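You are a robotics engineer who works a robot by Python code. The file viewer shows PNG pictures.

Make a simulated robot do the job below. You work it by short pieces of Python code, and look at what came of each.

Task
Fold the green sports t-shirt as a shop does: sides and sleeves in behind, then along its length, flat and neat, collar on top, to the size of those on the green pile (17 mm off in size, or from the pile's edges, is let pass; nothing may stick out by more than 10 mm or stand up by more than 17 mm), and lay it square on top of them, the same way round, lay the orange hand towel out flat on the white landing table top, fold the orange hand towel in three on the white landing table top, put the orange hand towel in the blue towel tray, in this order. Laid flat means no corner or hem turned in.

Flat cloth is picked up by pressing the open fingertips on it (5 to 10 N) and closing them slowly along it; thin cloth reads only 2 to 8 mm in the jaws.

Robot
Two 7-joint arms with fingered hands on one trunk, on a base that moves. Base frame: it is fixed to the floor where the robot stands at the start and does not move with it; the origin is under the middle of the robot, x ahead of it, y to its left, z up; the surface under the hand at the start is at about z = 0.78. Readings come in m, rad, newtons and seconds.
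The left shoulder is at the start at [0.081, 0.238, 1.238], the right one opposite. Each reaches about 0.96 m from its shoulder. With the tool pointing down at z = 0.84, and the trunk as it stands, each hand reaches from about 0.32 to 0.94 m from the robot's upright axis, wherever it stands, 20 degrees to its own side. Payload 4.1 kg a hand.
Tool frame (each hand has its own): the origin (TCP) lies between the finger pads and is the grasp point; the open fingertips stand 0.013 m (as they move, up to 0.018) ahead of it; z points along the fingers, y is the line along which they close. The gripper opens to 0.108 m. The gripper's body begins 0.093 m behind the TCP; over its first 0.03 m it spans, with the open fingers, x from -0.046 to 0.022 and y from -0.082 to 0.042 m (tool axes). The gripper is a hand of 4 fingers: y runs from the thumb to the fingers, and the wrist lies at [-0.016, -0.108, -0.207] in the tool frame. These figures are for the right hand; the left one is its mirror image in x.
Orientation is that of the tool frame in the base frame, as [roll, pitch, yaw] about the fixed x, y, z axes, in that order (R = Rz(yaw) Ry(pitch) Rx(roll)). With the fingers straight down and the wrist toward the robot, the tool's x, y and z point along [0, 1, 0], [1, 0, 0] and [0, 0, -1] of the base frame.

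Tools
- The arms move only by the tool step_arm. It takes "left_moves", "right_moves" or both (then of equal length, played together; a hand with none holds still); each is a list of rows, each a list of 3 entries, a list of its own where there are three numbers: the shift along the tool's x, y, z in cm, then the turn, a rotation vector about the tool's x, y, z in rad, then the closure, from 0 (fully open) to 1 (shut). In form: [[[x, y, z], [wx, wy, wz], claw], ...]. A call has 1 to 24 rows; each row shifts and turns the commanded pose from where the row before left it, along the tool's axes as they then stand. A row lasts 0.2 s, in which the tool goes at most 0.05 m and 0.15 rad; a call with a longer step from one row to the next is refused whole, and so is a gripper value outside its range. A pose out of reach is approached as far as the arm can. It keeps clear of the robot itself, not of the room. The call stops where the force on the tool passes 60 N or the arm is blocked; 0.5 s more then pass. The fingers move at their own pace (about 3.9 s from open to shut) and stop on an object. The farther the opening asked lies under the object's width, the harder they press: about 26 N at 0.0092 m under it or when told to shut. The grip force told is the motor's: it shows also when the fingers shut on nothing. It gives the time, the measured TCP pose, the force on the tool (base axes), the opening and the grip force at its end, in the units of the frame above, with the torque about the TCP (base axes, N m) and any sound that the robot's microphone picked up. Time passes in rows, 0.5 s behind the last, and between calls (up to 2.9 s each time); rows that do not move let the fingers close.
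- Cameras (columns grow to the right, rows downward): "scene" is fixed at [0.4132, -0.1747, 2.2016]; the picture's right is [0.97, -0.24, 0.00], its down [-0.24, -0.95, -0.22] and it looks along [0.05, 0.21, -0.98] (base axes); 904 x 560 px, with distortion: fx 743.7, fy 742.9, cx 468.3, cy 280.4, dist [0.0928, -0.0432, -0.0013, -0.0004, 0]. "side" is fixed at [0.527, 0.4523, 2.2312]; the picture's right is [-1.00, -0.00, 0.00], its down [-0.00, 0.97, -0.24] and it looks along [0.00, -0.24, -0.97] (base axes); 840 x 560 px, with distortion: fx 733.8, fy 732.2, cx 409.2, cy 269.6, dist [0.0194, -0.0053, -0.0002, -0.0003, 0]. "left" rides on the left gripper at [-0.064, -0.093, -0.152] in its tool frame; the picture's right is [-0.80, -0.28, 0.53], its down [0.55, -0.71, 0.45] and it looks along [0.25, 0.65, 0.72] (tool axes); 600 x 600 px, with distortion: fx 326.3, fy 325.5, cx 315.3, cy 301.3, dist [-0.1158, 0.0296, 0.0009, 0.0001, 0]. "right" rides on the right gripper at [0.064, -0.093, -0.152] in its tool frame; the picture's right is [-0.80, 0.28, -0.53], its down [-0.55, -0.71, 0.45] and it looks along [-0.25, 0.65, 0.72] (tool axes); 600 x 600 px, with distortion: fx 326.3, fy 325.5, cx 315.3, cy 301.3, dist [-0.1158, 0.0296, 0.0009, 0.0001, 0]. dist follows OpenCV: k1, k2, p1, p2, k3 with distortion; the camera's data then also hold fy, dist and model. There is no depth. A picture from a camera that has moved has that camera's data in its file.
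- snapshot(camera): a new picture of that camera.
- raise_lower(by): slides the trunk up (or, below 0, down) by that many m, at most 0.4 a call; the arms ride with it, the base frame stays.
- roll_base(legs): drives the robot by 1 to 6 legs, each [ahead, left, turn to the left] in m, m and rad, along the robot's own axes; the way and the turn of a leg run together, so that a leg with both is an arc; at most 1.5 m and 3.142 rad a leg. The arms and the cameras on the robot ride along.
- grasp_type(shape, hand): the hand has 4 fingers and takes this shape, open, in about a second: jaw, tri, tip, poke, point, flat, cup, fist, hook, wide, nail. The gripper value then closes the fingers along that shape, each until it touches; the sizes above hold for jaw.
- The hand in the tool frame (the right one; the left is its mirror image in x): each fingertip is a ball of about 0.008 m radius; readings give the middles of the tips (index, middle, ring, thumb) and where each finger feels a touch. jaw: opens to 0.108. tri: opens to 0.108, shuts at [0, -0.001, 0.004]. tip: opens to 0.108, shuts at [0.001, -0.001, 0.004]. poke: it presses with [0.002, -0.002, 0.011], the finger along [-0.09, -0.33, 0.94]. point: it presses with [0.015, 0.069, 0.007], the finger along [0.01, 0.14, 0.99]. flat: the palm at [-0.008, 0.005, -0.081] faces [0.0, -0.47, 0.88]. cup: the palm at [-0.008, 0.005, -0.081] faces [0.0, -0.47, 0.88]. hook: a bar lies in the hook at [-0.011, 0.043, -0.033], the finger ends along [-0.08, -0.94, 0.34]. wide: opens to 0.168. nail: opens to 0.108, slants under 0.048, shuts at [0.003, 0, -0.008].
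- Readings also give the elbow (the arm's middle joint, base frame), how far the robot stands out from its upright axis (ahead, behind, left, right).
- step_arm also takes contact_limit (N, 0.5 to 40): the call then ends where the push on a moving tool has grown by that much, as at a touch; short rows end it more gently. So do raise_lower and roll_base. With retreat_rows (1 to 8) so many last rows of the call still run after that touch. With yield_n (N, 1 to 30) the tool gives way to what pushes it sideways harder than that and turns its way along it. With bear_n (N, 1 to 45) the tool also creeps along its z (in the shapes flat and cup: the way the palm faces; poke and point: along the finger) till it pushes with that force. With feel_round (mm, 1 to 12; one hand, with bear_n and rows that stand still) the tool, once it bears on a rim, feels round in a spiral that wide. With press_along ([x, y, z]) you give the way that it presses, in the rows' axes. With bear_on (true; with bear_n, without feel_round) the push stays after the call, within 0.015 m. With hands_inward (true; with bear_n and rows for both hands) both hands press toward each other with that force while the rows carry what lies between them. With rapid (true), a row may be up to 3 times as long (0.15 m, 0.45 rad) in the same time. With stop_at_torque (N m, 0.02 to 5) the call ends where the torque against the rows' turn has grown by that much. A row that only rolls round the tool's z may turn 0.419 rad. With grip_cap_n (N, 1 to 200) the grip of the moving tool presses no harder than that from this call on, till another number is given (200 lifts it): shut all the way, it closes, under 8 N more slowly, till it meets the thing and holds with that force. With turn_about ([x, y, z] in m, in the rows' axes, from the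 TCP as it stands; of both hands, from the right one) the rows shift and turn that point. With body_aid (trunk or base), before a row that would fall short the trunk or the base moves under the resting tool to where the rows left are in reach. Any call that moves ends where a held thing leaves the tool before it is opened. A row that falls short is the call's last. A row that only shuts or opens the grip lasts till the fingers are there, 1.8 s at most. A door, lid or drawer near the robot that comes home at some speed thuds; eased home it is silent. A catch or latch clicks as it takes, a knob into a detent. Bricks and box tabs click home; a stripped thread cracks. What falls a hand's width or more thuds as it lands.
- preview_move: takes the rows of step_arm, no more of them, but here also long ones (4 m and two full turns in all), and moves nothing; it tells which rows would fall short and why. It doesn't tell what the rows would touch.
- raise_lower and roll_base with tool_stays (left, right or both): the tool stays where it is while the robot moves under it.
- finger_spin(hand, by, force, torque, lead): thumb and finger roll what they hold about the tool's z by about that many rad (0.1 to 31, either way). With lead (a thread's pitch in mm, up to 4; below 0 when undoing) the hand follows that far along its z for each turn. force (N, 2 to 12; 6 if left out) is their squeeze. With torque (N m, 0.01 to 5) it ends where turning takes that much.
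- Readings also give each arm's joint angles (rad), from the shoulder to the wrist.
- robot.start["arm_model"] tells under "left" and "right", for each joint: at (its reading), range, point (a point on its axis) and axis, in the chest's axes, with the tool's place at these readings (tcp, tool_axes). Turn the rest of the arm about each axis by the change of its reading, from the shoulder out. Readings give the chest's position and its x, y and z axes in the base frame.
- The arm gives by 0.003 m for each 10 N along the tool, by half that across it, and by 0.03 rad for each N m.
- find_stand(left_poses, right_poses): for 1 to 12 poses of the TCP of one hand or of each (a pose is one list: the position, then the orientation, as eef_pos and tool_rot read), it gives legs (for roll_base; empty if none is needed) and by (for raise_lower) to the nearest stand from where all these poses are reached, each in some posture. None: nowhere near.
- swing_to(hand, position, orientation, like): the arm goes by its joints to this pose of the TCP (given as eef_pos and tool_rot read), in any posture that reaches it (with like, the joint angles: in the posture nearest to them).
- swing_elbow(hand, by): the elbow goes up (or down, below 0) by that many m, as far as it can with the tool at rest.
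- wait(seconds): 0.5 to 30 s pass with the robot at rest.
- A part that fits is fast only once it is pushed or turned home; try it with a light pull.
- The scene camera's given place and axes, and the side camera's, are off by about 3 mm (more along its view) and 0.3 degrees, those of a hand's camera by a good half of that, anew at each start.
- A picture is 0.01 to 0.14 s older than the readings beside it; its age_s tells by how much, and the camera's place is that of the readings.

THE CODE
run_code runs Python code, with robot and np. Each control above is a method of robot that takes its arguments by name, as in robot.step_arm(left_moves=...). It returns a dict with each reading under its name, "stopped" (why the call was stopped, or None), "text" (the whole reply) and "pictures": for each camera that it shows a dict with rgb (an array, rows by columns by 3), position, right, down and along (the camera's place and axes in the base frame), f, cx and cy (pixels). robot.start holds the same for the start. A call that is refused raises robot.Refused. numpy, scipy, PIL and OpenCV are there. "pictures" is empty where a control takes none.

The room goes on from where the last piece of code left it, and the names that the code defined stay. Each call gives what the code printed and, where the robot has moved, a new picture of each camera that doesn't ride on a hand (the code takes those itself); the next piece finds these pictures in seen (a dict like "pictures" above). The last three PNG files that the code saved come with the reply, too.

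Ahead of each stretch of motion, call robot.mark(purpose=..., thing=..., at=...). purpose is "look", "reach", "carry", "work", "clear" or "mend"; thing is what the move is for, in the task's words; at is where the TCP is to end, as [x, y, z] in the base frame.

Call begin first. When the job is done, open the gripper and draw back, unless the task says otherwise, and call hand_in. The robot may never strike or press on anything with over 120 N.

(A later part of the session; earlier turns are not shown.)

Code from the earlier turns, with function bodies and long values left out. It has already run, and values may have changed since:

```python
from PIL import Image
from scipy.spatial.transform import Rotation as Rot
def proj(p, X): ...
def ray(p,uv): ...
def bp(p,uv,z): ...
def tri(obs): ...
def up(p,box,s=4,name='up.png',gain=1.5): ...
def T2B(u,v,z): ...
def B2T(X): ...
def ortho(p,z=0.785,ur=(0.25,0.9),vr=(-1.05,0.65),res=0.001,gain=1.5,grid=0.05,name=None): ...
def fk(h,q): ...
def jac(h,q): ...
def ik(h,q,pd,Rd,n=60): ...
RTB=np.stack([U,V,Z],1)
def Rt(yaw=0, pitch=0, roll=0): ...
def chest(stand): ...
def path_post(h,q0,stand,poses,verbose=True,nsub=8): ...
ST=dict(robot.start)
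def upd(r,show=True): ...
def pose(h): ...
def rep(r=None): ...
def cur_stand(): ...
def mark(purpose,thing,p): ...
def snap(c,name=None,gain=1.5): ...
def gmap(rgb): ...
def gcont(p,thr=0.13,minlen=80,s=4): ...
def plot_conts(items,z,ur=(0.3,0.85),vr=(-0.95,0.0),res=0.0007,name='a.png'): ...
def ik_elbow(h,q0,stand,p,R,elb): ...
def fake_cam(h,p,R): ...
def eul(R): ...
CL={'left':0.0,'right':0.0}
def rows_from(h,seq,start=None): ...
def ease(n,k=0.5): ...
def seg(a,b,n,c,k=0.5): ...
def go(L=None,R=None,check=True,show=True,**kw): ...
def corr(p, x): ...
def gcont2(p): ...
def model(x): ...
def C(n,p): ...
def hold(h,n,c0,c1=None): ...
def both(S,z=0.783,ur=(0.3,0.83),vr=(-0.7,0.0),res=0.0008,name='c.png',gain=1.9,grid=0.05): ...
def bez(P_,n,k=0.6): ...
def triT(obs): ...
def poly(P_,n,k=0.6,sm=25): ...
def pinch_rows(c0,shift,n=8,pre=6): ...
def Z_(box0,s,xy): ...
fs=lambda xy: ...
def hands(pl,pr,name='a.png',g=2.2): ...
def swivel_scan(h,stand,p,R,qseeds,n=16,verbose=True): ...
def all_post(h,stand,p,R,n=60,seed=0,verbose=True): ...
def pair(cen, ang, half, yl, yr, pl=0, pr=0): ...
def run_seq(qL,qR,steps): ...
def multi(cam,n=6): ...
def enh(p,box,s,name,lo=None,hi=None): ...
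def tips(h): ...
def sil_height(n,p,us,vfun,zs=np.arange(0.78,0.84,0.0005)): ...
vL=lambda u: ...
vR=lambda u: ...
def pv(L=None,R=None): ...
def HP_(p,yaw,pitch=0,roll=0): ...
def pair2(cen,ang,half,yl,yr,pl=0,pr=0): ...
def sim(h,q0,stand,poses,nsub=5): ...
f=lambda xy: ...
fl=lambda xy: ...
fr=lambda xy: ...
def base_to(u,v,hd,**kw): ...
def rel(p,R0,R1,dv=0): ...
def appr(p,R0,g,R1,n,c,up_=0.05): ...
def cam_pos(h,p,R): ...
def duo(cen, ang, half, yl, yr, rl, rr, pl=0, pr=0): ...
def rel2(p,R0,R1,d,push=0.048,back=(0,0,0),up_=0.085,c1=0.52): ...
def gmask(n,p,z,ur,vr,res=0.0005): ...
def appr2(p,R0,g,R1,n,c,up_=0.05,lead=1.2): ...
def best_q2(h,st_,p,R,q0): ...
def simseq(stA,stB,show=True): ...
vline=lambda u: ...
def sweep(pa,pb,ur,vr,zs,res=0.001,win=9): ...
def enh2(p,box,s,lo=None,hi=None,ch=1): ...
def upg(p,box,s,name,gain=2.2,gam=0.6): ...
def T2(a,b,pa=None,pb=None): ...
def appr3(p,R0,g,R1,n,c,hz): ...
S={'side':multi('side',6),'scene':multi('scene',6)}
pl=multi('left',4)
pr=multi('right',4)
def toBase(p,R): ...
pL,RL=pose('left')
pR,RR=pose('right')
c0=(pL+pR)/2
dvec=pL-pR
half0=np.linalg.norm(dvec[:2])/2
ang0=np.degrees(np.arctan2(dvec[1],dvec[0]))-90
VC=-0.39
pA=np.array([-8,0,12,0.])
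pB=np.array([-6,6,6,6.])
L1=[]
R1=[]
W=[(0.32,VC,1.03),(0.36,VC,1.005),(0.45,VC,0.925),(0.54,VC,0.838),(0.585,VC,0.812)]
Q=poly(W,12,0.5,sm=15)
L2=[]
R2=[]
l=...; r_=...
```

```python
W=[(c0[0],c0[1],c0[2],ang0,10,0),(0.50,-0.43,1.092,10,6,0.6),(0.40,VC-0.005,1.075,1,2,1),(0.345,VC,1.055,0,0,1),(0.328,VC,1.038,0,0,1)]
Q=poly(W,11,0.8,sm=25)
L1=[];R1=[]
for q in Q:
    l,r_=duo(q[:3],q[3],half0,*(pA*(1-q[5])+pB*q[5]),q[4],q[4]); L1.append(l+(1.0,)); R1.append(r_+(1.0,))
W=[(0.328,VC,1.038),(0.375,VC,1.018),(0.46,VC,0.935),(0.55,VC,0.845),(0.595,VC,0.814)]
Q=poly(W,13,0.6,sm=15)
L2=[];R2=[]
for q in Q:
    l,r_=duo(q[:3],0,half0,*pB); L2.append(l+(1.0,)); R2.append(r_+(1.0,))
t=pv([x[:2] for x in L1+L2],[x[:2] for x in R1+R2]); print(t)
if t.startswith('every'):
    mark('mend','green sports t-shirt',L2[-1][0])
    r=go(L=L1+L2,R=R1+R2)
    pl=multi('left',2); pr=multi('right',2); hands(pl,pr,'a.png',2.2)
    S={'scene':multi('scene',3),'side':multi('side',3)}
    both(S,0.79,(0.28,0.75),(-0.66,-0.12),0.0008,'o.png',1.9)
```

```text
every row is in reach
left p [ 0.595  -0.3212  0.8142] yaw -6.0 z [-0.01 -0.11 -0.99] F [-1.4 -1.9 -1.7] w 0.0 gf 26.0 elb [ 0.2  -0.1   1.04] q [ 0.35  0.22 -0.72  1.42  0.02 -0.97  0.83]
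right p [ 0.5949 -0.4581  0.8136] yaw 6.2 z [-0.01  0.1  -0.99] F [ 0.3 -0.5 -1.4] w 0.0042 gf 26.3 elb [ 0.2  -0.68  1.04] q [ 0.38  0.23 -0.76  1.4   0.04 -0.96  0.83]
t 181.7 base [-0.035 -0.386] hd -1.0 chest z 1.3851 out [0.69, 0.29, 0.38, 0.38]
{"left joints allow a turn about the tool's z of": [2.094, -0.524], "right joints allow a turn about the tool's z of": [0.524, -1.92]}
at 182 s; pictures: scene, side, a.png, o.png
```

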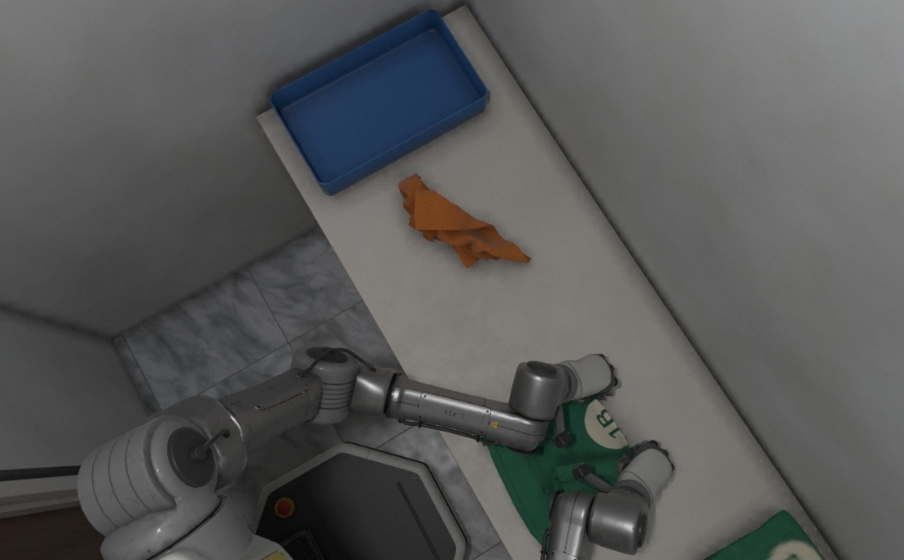

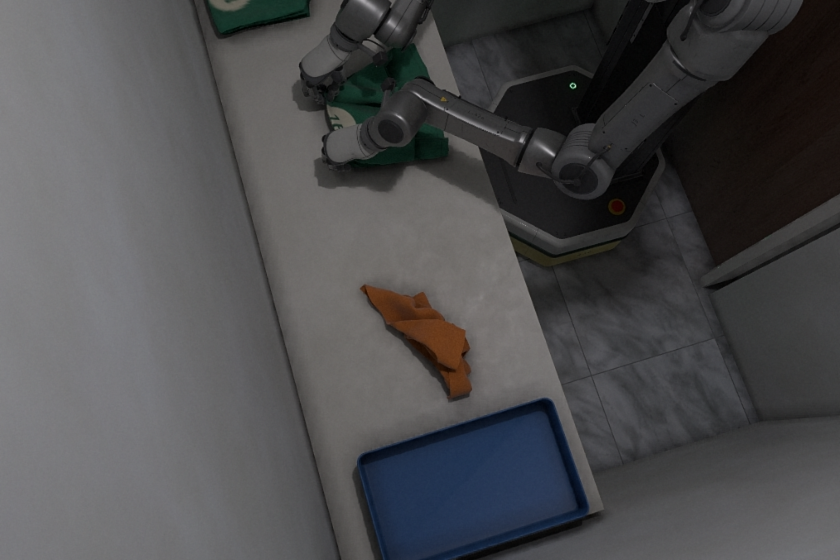

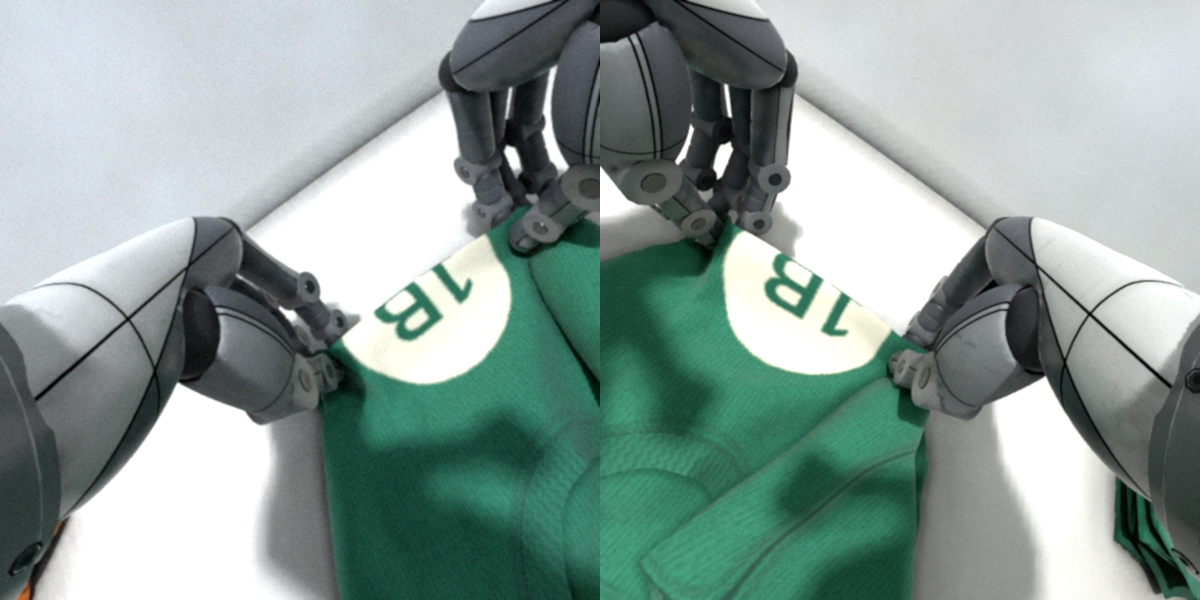

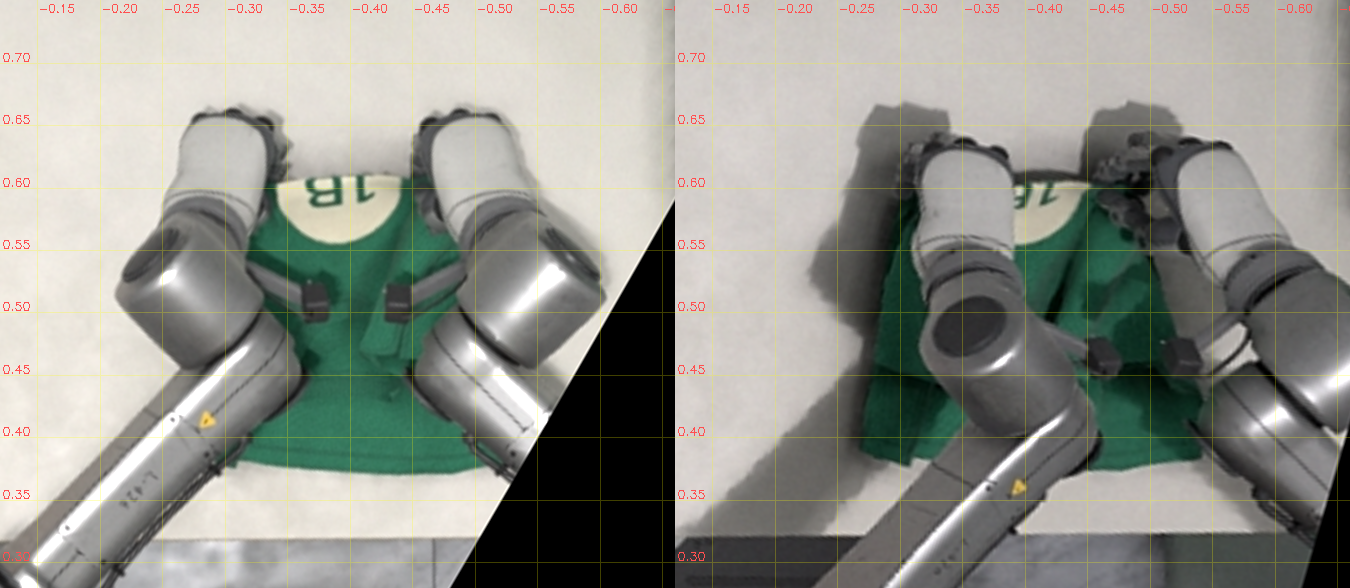

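```python
W=[(0.595,VC,0.814),(0.55,VC,0.85),(0.43,VC,0.975),(0.365,VC,1.035),(0.328,VC,1.036)]
Q1=poly(W,11,0.7,sm=20)
W=[(0.328,VC,1.036),(0.328,VC,1.015),(0.36,VC,0.992),(0.44,VC,0.915),(0.52,VC,0.838),(0.558,VC,0.814)]
Q2=poly(W,13,0.6,sm=12)
L2=[];R2=[]
for q in Q1+Q2:
    l,r_=duo(q[:3],0,half0,*pB); L2.append(l+(1.0,)); R2.append(r_+(1.0,))
t=pv([x[:2] for x in L2],[x[:2] for x in R2]); print(t)
if t.startswith('every'):
    mark('mend','green sports t-shirt',L2[-1][0])
    r=go(L=L2,R=R2)
    pl=multi('left',2); pr=multi('right',2); hands(pl,pr,'a.png',2.2)
    S={'scene':multi('scene',3),'side':multi('side',3)}
    both(S,0.79,(0.28,0.75),(-0.66,-0.12),0.0008,'o.png',1.9)
```

```text
every row is in reach
left p [ 0.5582 -0.3224  0.8135] yaw -6.0 z [-0.01 -0.11 -0.99] F [-1.5 -1.4 -1.3] w 0.0 gf 25.8 elb [ 0.17 -0.09  1.02] q [ 0.26  0.21 -0.71  1.52 -0.04 -1.02  0.81]
right p [ 0.5581 -0.4576  0.8134] yaw 5.7 z [-0.01  0.1  -0.99] F [ 0.5 -0.3 -1. ] w 0.0042 gf 26.1 elb [ 0.16 -0.68  1.03] q [ 0.28  0.22 -0.74  1.51 -0.02 -1.01  0.81]
t 187.7 base [-0.035 -0.386] hd -1.0 chest z 1.3847 out [0.65, 0.29, 0.37, 0.37]
{"left joints allow a turn about the tool's z of": [2.618, -0.524], "right joints allow a turn about the tool's z of": [0.524, -2.443]}
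at 188 s; pictures: scene, side, a.png, o.png
```

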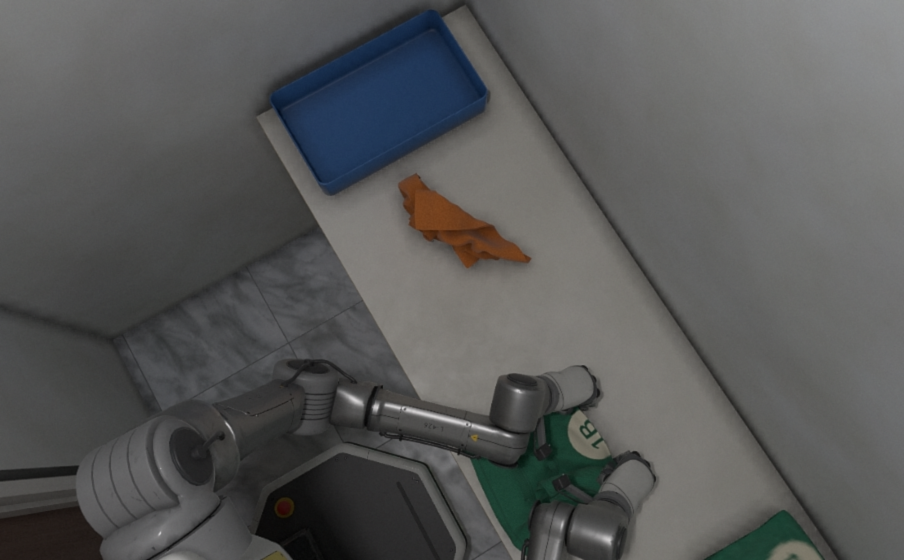

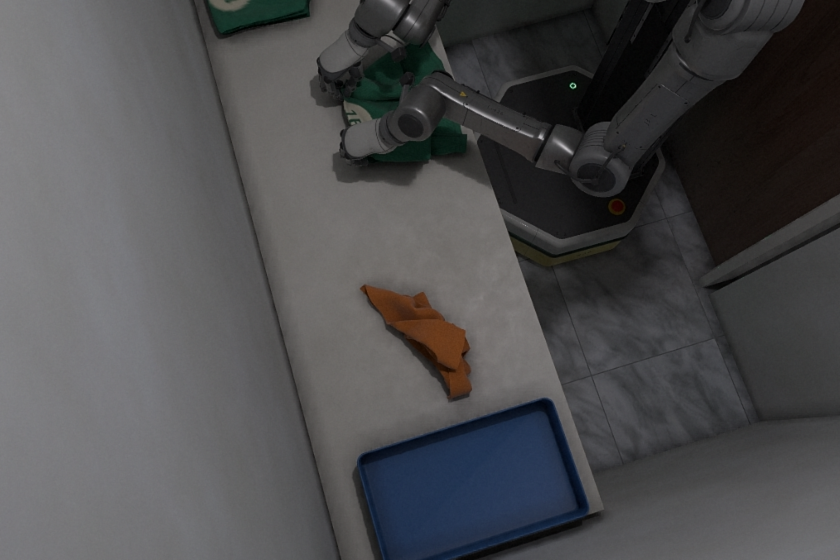

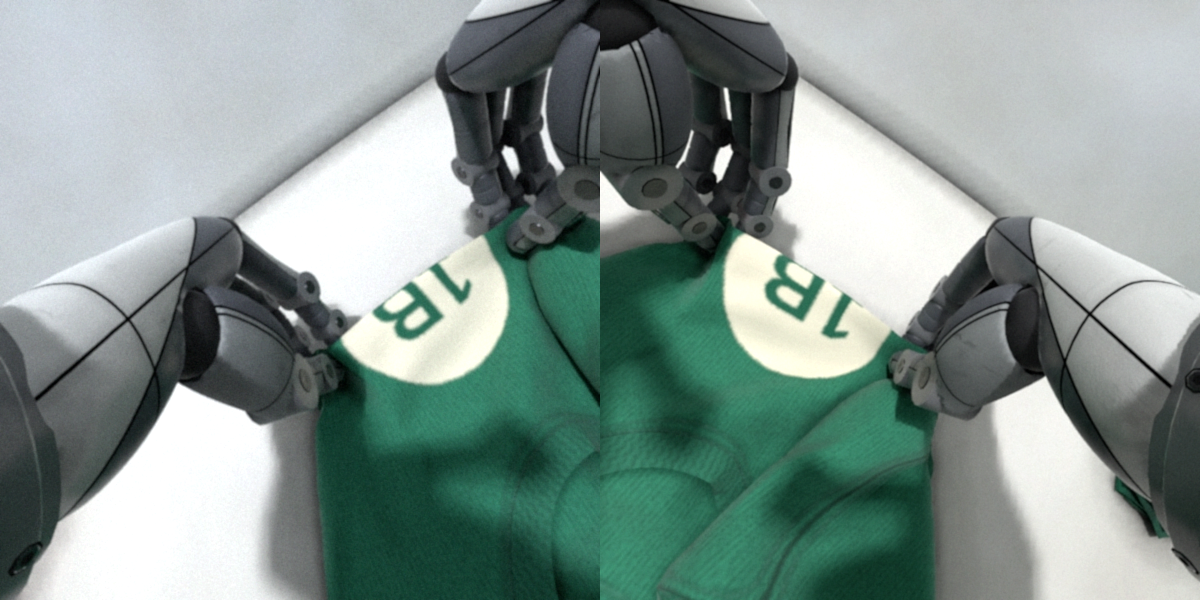

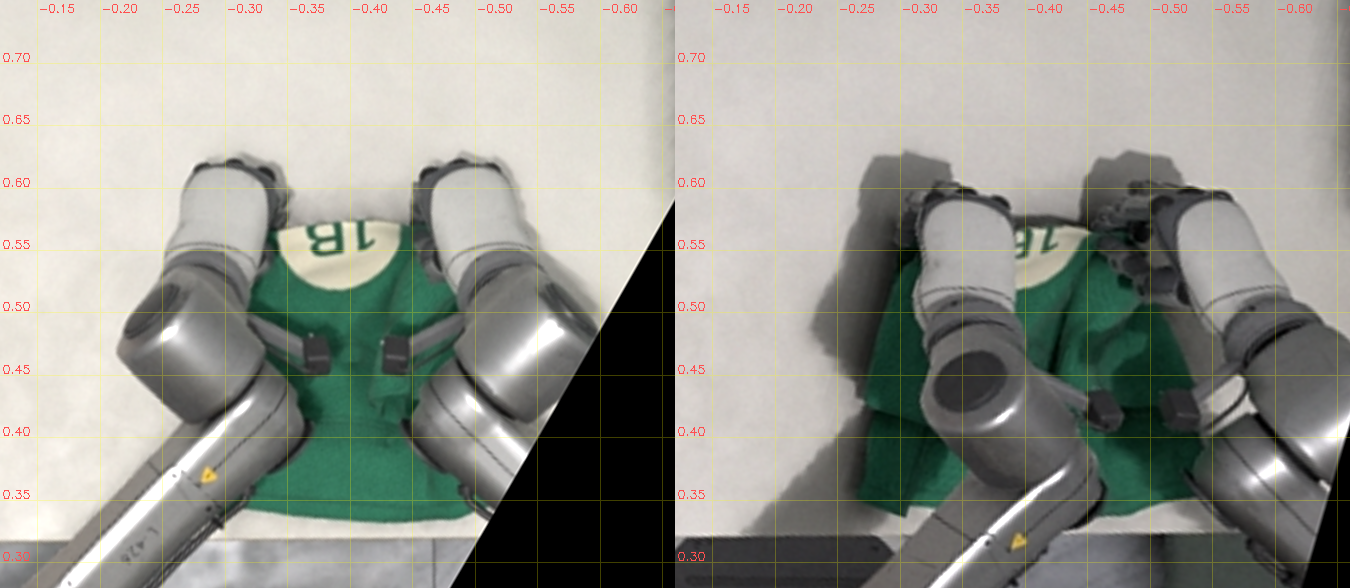

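```python
pL,RL=pose('left'); pR,RR=pose('right')
def rel3(p,R0,d,push,end,R1,c1,nopen=6,n=9):
    rows=[]
    for i in range(nopen):
        s=(i+1)/nopen; rows.append((p+np.array(d)*push*s**1.5+np.array([0,0,0.006*s*s]),R0,max(c1,1-0.052*(i+1))))
    p1=rows[-1][0]; end=np.array(end,float)
    pts=bez([p1,p1+np.array(d)*0.012+np.array([0,0,0.05]),np.r_[(0.5*p1+0.5*end)[:2],end[2]],end],n,0.6)
    rv=Rot.from_matrix(R0.T@R1).as_rotvec()
    for q,s in zip(pts,ease(n,0.7)): rows.append((q,R0@Rot.from_rotvec(rv*s).as_matrix(),c1))
    return rows
mark('mend','green sports t-shirt',[0.42,-0.24,0.89])
r=go(L=rel3(pL,RL,(1,0,0),0.02,(0.42,-0.24,0.89),Rt(0),0.74),R=rel3(pR,RR,(1,0,0),0.02,(0.42,-0.54,0.89),Rt(0),0.74))
pl=multi('left',3); pr=multi('right',3); hands(pl,pr,'a.png',2.2)
S={'scene':multi('scene',4),'side':multi('side',4)}
both(S,0.795,(0.28,0.65),(-0.62,-0.18),0.0006,'o.png',2.2)
```

```text
left p [ 0.4203 -0.2398  0.8904] yaw 0.0 z [ 0.  0. -1.] F [-0.3 -1.7  0. ] w 0.0262 gf 0.1 elb [ 0.04 -0.03  1.02] q [-0.05  0.36 -0.72  2.1  -0.23 -1.37  0.82]
right p [ 0.4201 -0.5407  0.8909] yaw 0.1 z [-0.  0. -1.] F [-0.2 -1.5 -1. ] w 0.0276 gf 0.1 elb [ 0.04 -0.75  1.02] q [-0.02  0.39 -0.75  2.1  -0.19 -1.36  0.83]
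t 191.9 base [-0.035 -0.386] hd -1.0 chest z 1.3853 out [0.52, 0.29, 0.43, 0.44]
{"left joints allow a turn about the tool's z of": [5.585, -1.047], "right joints allow a turn about the tool's z of": [1.222, -5.585]}
at 192 s; pictures: scene, side, a.png, o.png
```

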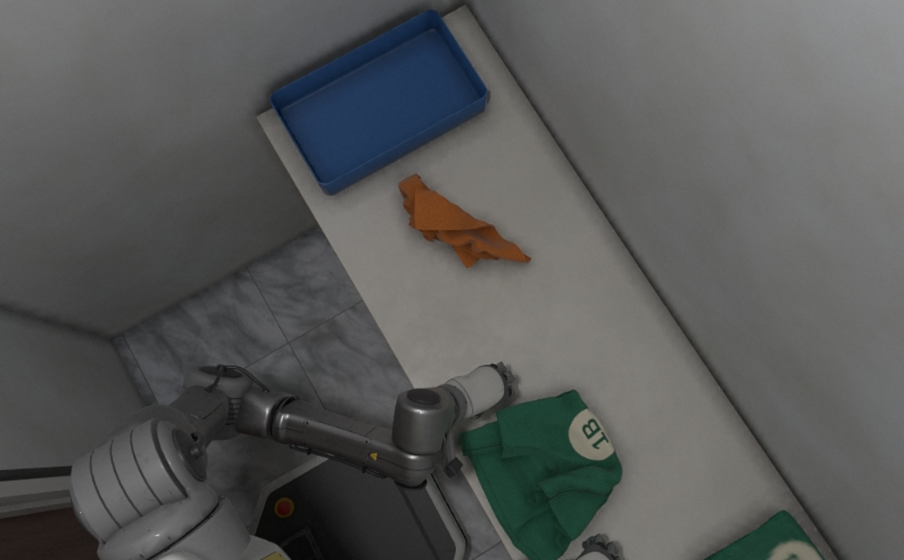

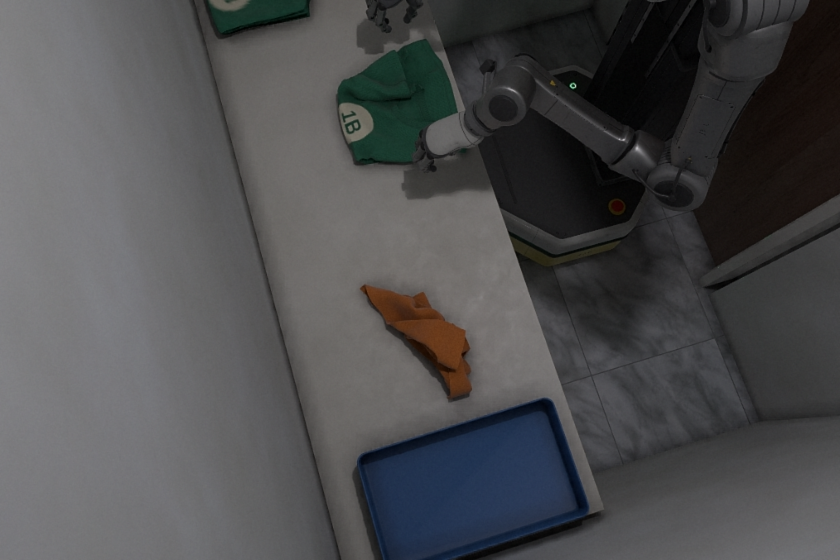

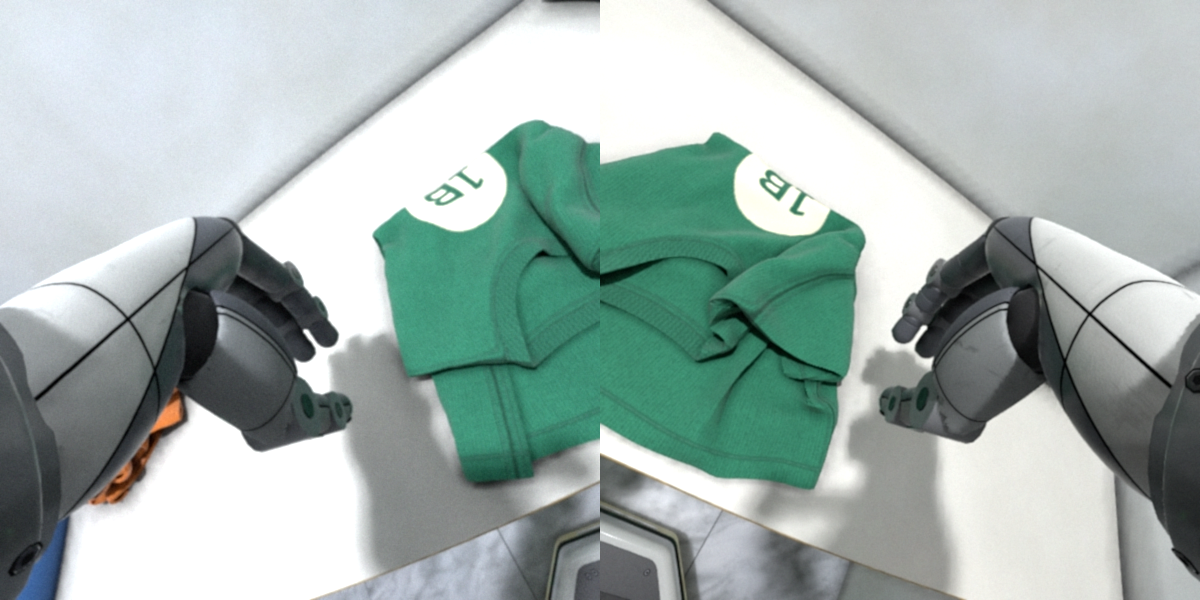

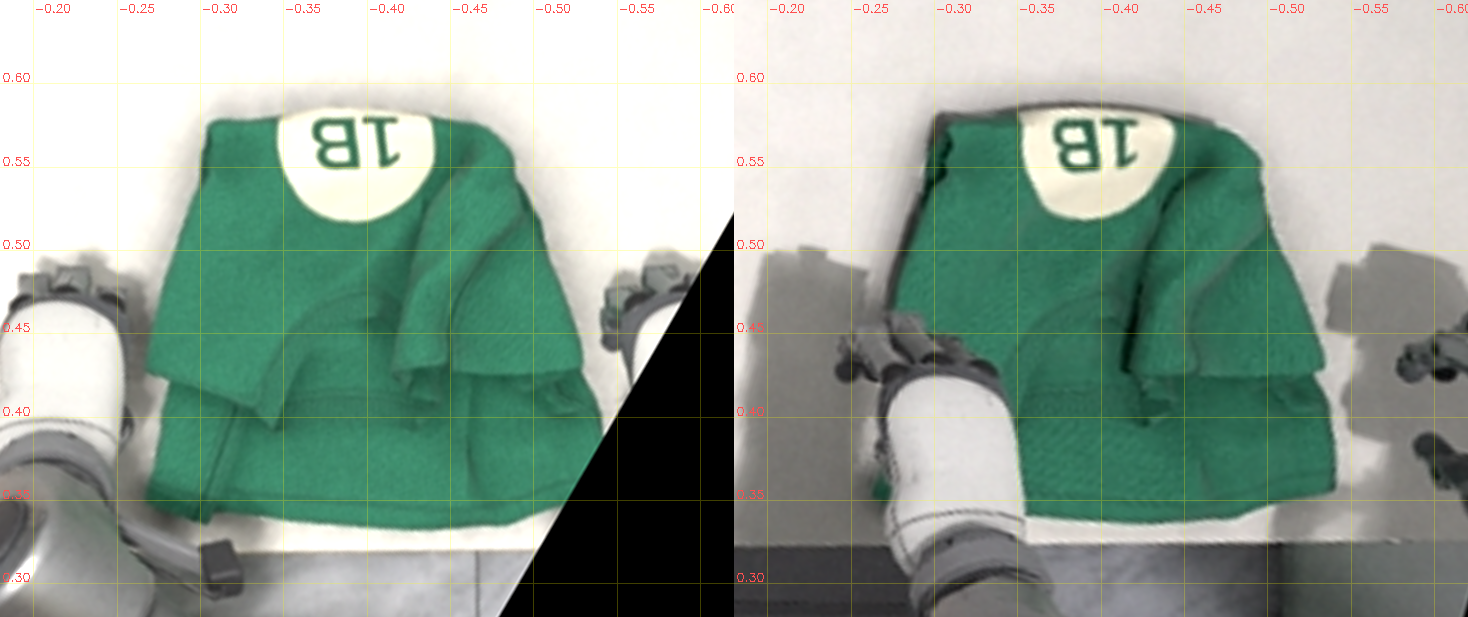

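```python
pL,RL=pose('left'); pR,RR=pose('right')
gL=np.array([0.441,-0.288,0.815]); gR=np.array([0.450,-0.457,0.826])
mark('mend','green sports t-shirt',gL)
r=go(L=appr(pL,RL,gL,Rt(-12),6,0.78,0.03),R=appr(pR,RR,gR,Rt(0),6,0.78,0.03))
print(tips('left')); print(tips('right'))
pl=multi('left',2); pr=multi('right',2); hands(pl,pr,'a.png',2.2)
```

```text
left p [ 0.4405 -0.2884  0.8154] yaw -12.2 z [-0.01  0.   -1.  ] F [-2.9 -1.7 -0.6] w 0.0227 gf 0.0 elb [ 0.07 -0.04  1.02] q [ 0.03  0.34 -0.82  1.84 -0.17 -1.11  0.76]
right p [ 0.4501 -0.4565  0.8261] yaw 0.1 z [-0.  0. -1.] F [-0.7 -0.3 -0.7] w 0.0227 gf 0.0 elb [ 0.08 -0.68  1.01] q [ 0.07  0.21 -0.84  1.76 -0.31 -1.23  0.93]
t 193.5 base [-0.035 -0.386] hd -1.0 chest z 1.3851 out [0.55, 0.29, 0.42, 0.37]
{"left joints allow a turn about the tool's z of": [4.363, -0.524], "right joints allow a turn about the tool's z of": [0.524, -5.585]}
[[ 0.45753746 -0.30021538  0.8118575 ]
 [ 0.46151031 -0.28276131  0.81219198]
 [ 0.46595345 -0.26654016  0.81551957]
 [ 0.42109117 -0.28283998  0.81333516]]
[[ 0.46941577 -0.4476874   0.82128688]
 [ 0.46974453 -0.4664881   0.8218488 ]
 [ 0.46928001 -0.48519857  0.82671218]
 [ 0.4305341  -0.45824842  0.82302783]]
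at 194 s; pictures: scene, side, a.png
```

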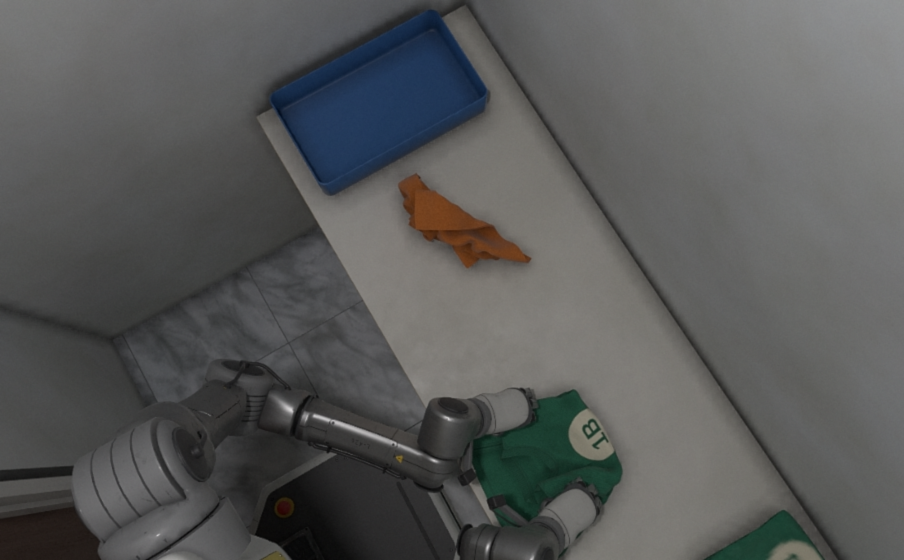

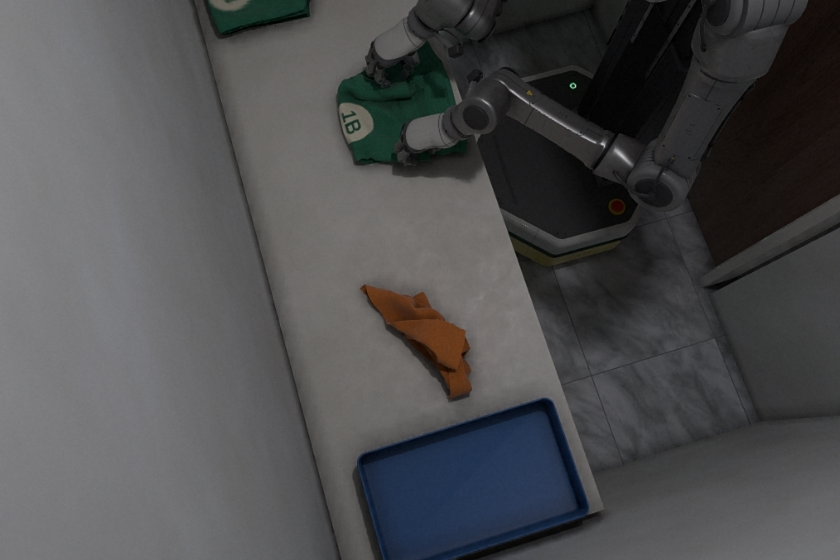

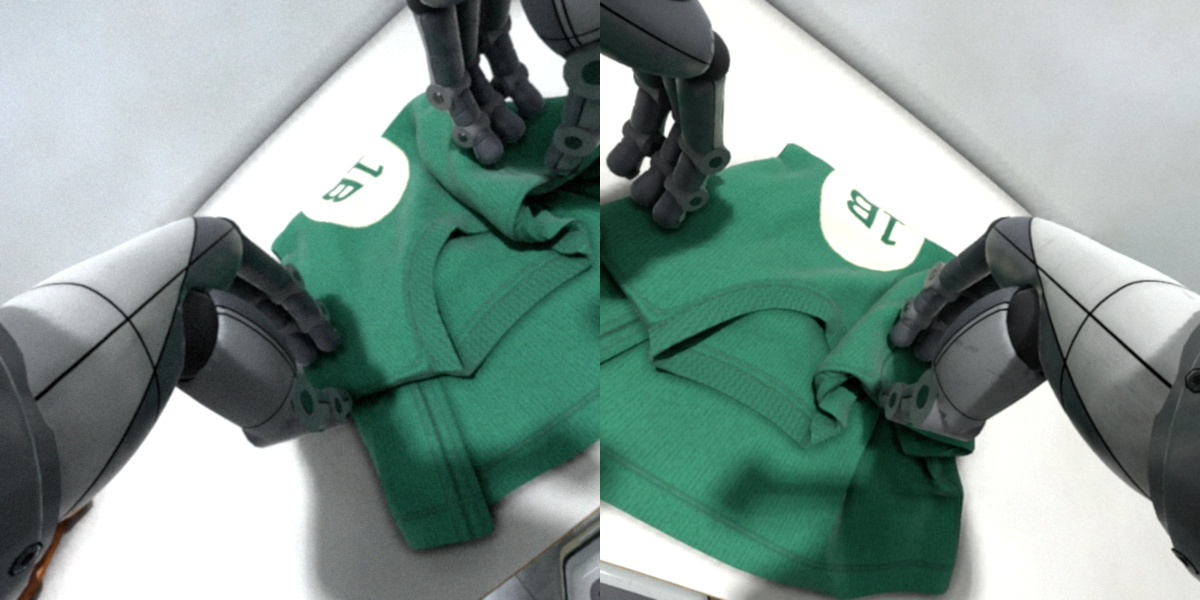

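```python
def prow(c0,pre=7,n=6,dz=(),dx=0,dy=0,shift=0):
    rows=[[list(a),list(b),c] for a,b,c in pinch_rows(c0,shift,n=n,pre=pre)]
    for i,z in enumerate(dz): rows[i][0][2]=z
    rows[0][0][0]=dx; rows[0][0][1]=dy
    return rows
mark('mend','green sports t-shirt',[0.443,-0.288,0.80])
r=upd(robot.step_arm(left_moves=prow(0.78,7,6,(0.3,),0,0.2),right_moves=prow(0.78,7,6,(0.7,0.5),0,0.1),bear_n=5))
CL['left']=CL['right']=1.0
pl=multi('left',2); pr=multi('right',2); hands(pl,pr,'a.png',2.2)
```

```text
left p [ 0.4427 -0.2883  0.7976] yaw -12.1 z [-0. -0. -1.] F [-0.5 -0.9  6.9] w 0.0066 gf 26.2 elb [ 0.07 -0.04  1.02] q [ 0.03  0.33 -0.81  1.78 -0.18 -1.04  0.77]
right p [ 0.4514 -0.4562  0.7982] yaw 0.1 z [ 0.  0. -1.] F [ 1.3 -1.3  3.1] w 0.0035 gf 25.9 elb [ 0.08 -0.68  1.01] q [ 0.06  0.2  -0.84  1.67 -0.34 -1.15  0.96]
t 198.7 base [-0.035 -0.386] hd -1.0 chest z 1.3851 out [0.54, 0.29, 0.42, 0.37]
{'left_mean force': [-0.79, -1.75, 3.42], 'right_mean force': [1.95, -0.96, 3.17], "left joints allow a turn about the tool's z of": [4.538, -0.524], "right joints allow a turn about the tool's z of": [0.524, -5.411]}
at 199 s; pictures: scene, side, a.png
```

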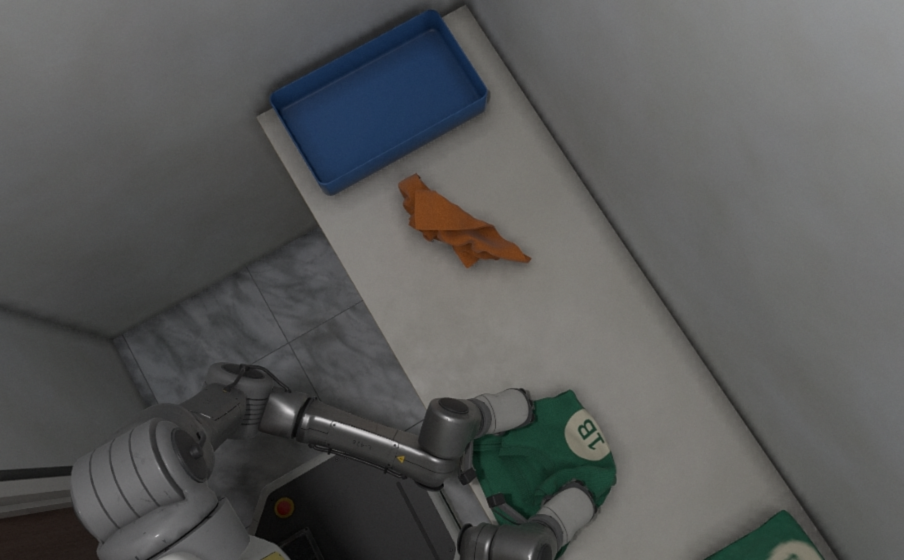

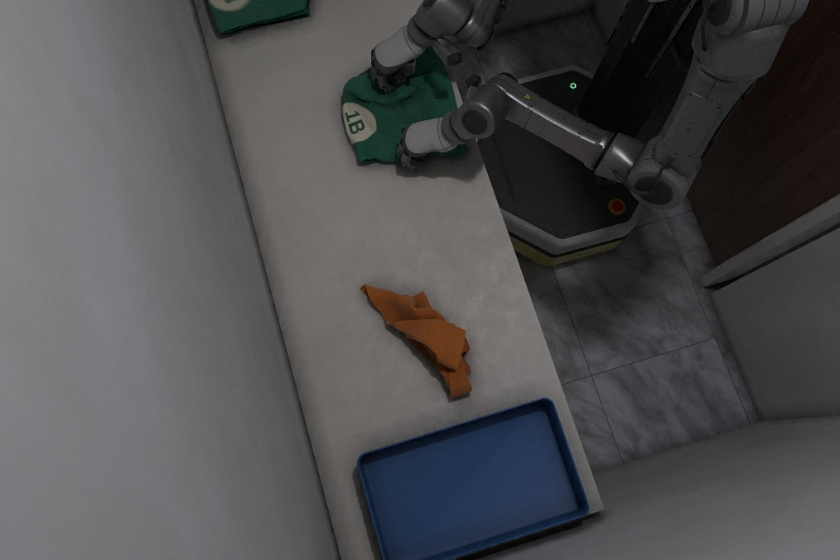

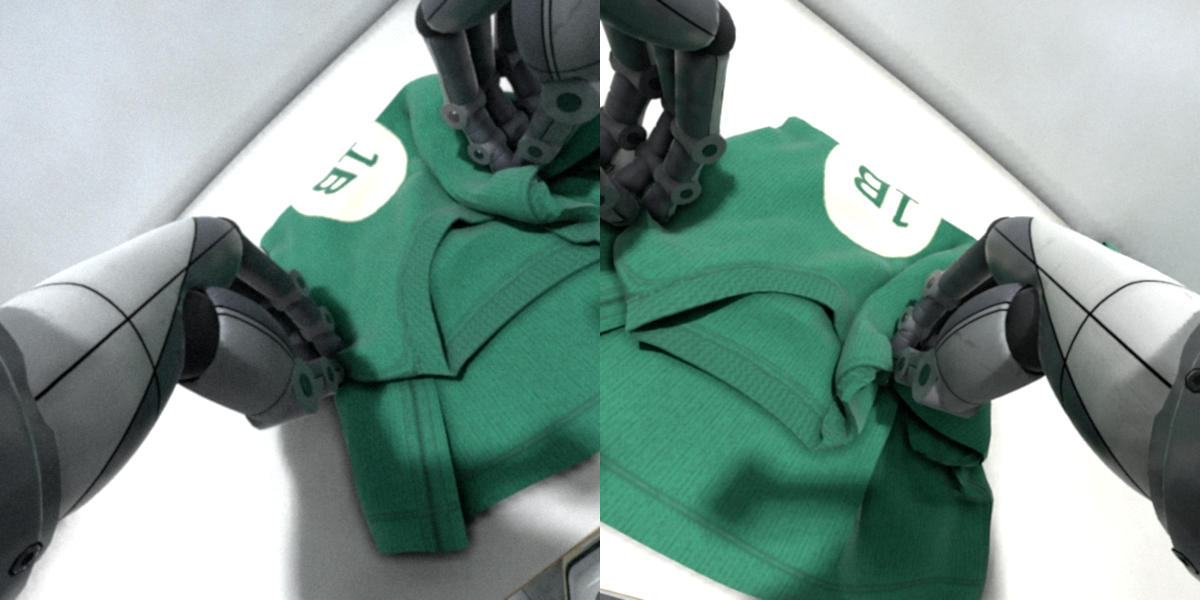

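```python
pL,RL=pose('left'); pR,RR=pose('right')
Lr=[(q,RL,1.0) for q in bez([pL,pL+[0,0,0.05],(0.455,-0.287,0.90)],6,0.7)]
Rr=[(q,RR,1.0) for q in bez([pR,pR+[0,0,0.05],(0.455,-0.505,0.895)],6,0.7)]
mark('mend','green sports t-shirt',Lr[-1][0])
r=go(L=Lr,R=Rr)
pl=multi('left',2); pr=multi('right',2); hands(pl,pr,'a.png',2.2)
```

```text
left p [ 0.4548 -0.2876  0.8981] yaw -12.1 z [-0.  0. -1.] F [-2.2 -1.2 -0.4] w 0.0053 gf 25.7 elb [ 0.1  -0.04  1.02] q [ 0.09  0.35 -0.77  2.04 -0.08 -1.34  0.7 ]
right p [ 0.455  -0.505   0.8925] yaw 0.1 z [-0.  0. -1.] F [ 0.5  0.2 -1.4] w 0.0014 gf 26.2 elb [ 0.08 -0.72  1.01] q [ 0.08  0.3  -0.76  2.   -0.2  -1.39  0.82]
t 201.6 base [-0.035 -0.386] hd -1.0 chest z 1.3849 out [0.55, 0.29, 0.43, 0.4]
{"left joints allow a turn about the tool's z of": [5.411, -0.873], "right joints allow a turn about the tool's z of": [0.873, -5.585]}
at 202 s; pictures: scene, side, a.png
```

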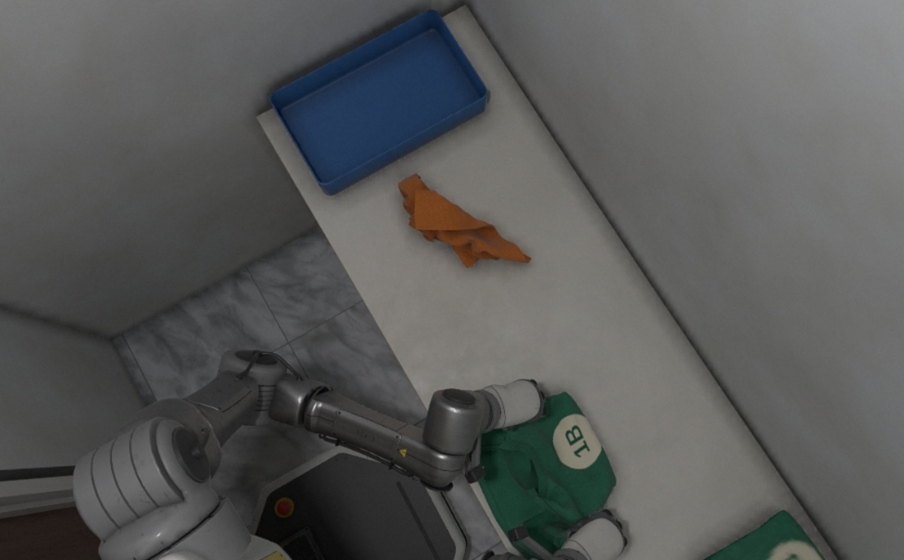

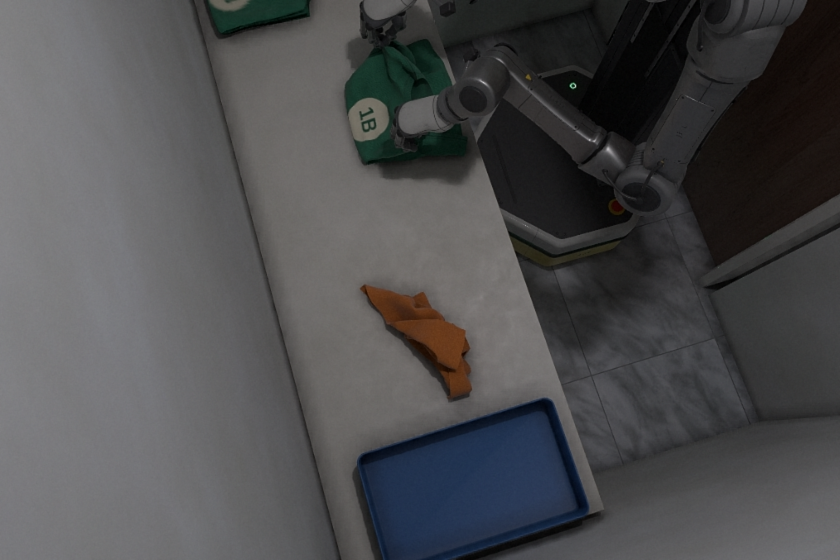

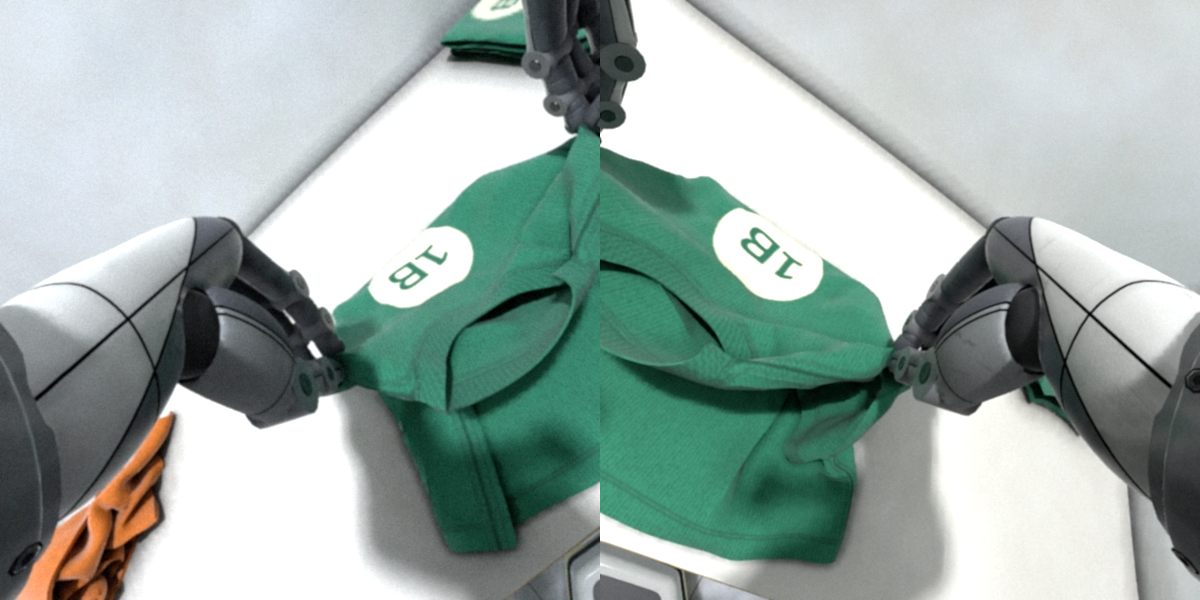

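```python
pL,RL=pose('left'); pR,RR=pose('right')
Lr=seg((pL,RL),(np.array([0.465,-0.283,1.085]),Rt(-6,8)),8,1.0,0.7)
Rr=seg((pR,RR),(np.array([0.465,-0.531,1.065]),Rt(0,8)),8,1.0,0.7)
mark('mend','green sports t-shirt',Lr[-1][0])
r=go(L=Lr,R=Rr)
pl=multi('left',2); pr=multi('right',2); hands(pl,pr,'a.png',2.2)
S={'scene':multi('scene',4),'side':multi('side',4)}
Image.fromarray(np.hstack([upg(S['side'],(320,0,500,190),4,None,2.6,0.8),upg(S['scene'],(440,370,680,560),4,None,2.6,0.8)])).save('b.png')
```

```text
left p [ 0.4651 -0.2829  1.0842] yaw -6.0 z [ 0.13 -0.02 -0.99] F [-1.9 -2.1 -1.8] w 0.0035 gf 25.3 elb [ 0.18 -0.07  1.03] q [ 0.3   0.29 -0.69  2.4  -0.11 -1.82  0.71]
right p [ 0.4639 -0.5308  1.0652] yaw 0.1 z [ 0.14 -0.   -0.99] F [ 0.2  0.1 -1.5] w 0.0014 gf 26.5 elb [ 0.15 -0.72  1.03] q [ 0.23  0.31 -0.67  2.37 -0.16 -1.76  0.73]
t 203.8 base [-0.035 -0.386] hd -1.0 chest z 1.3845 out [0.55, 0.29, 0.4, 0.41]
{"left joints allow a turn about the tool's z of": [5.585, -0.698], "right joints allow a turn about the tool's z of": [0.873, -5.585]}
at 205 s; pictures: scene, side, a.png, b.png
```

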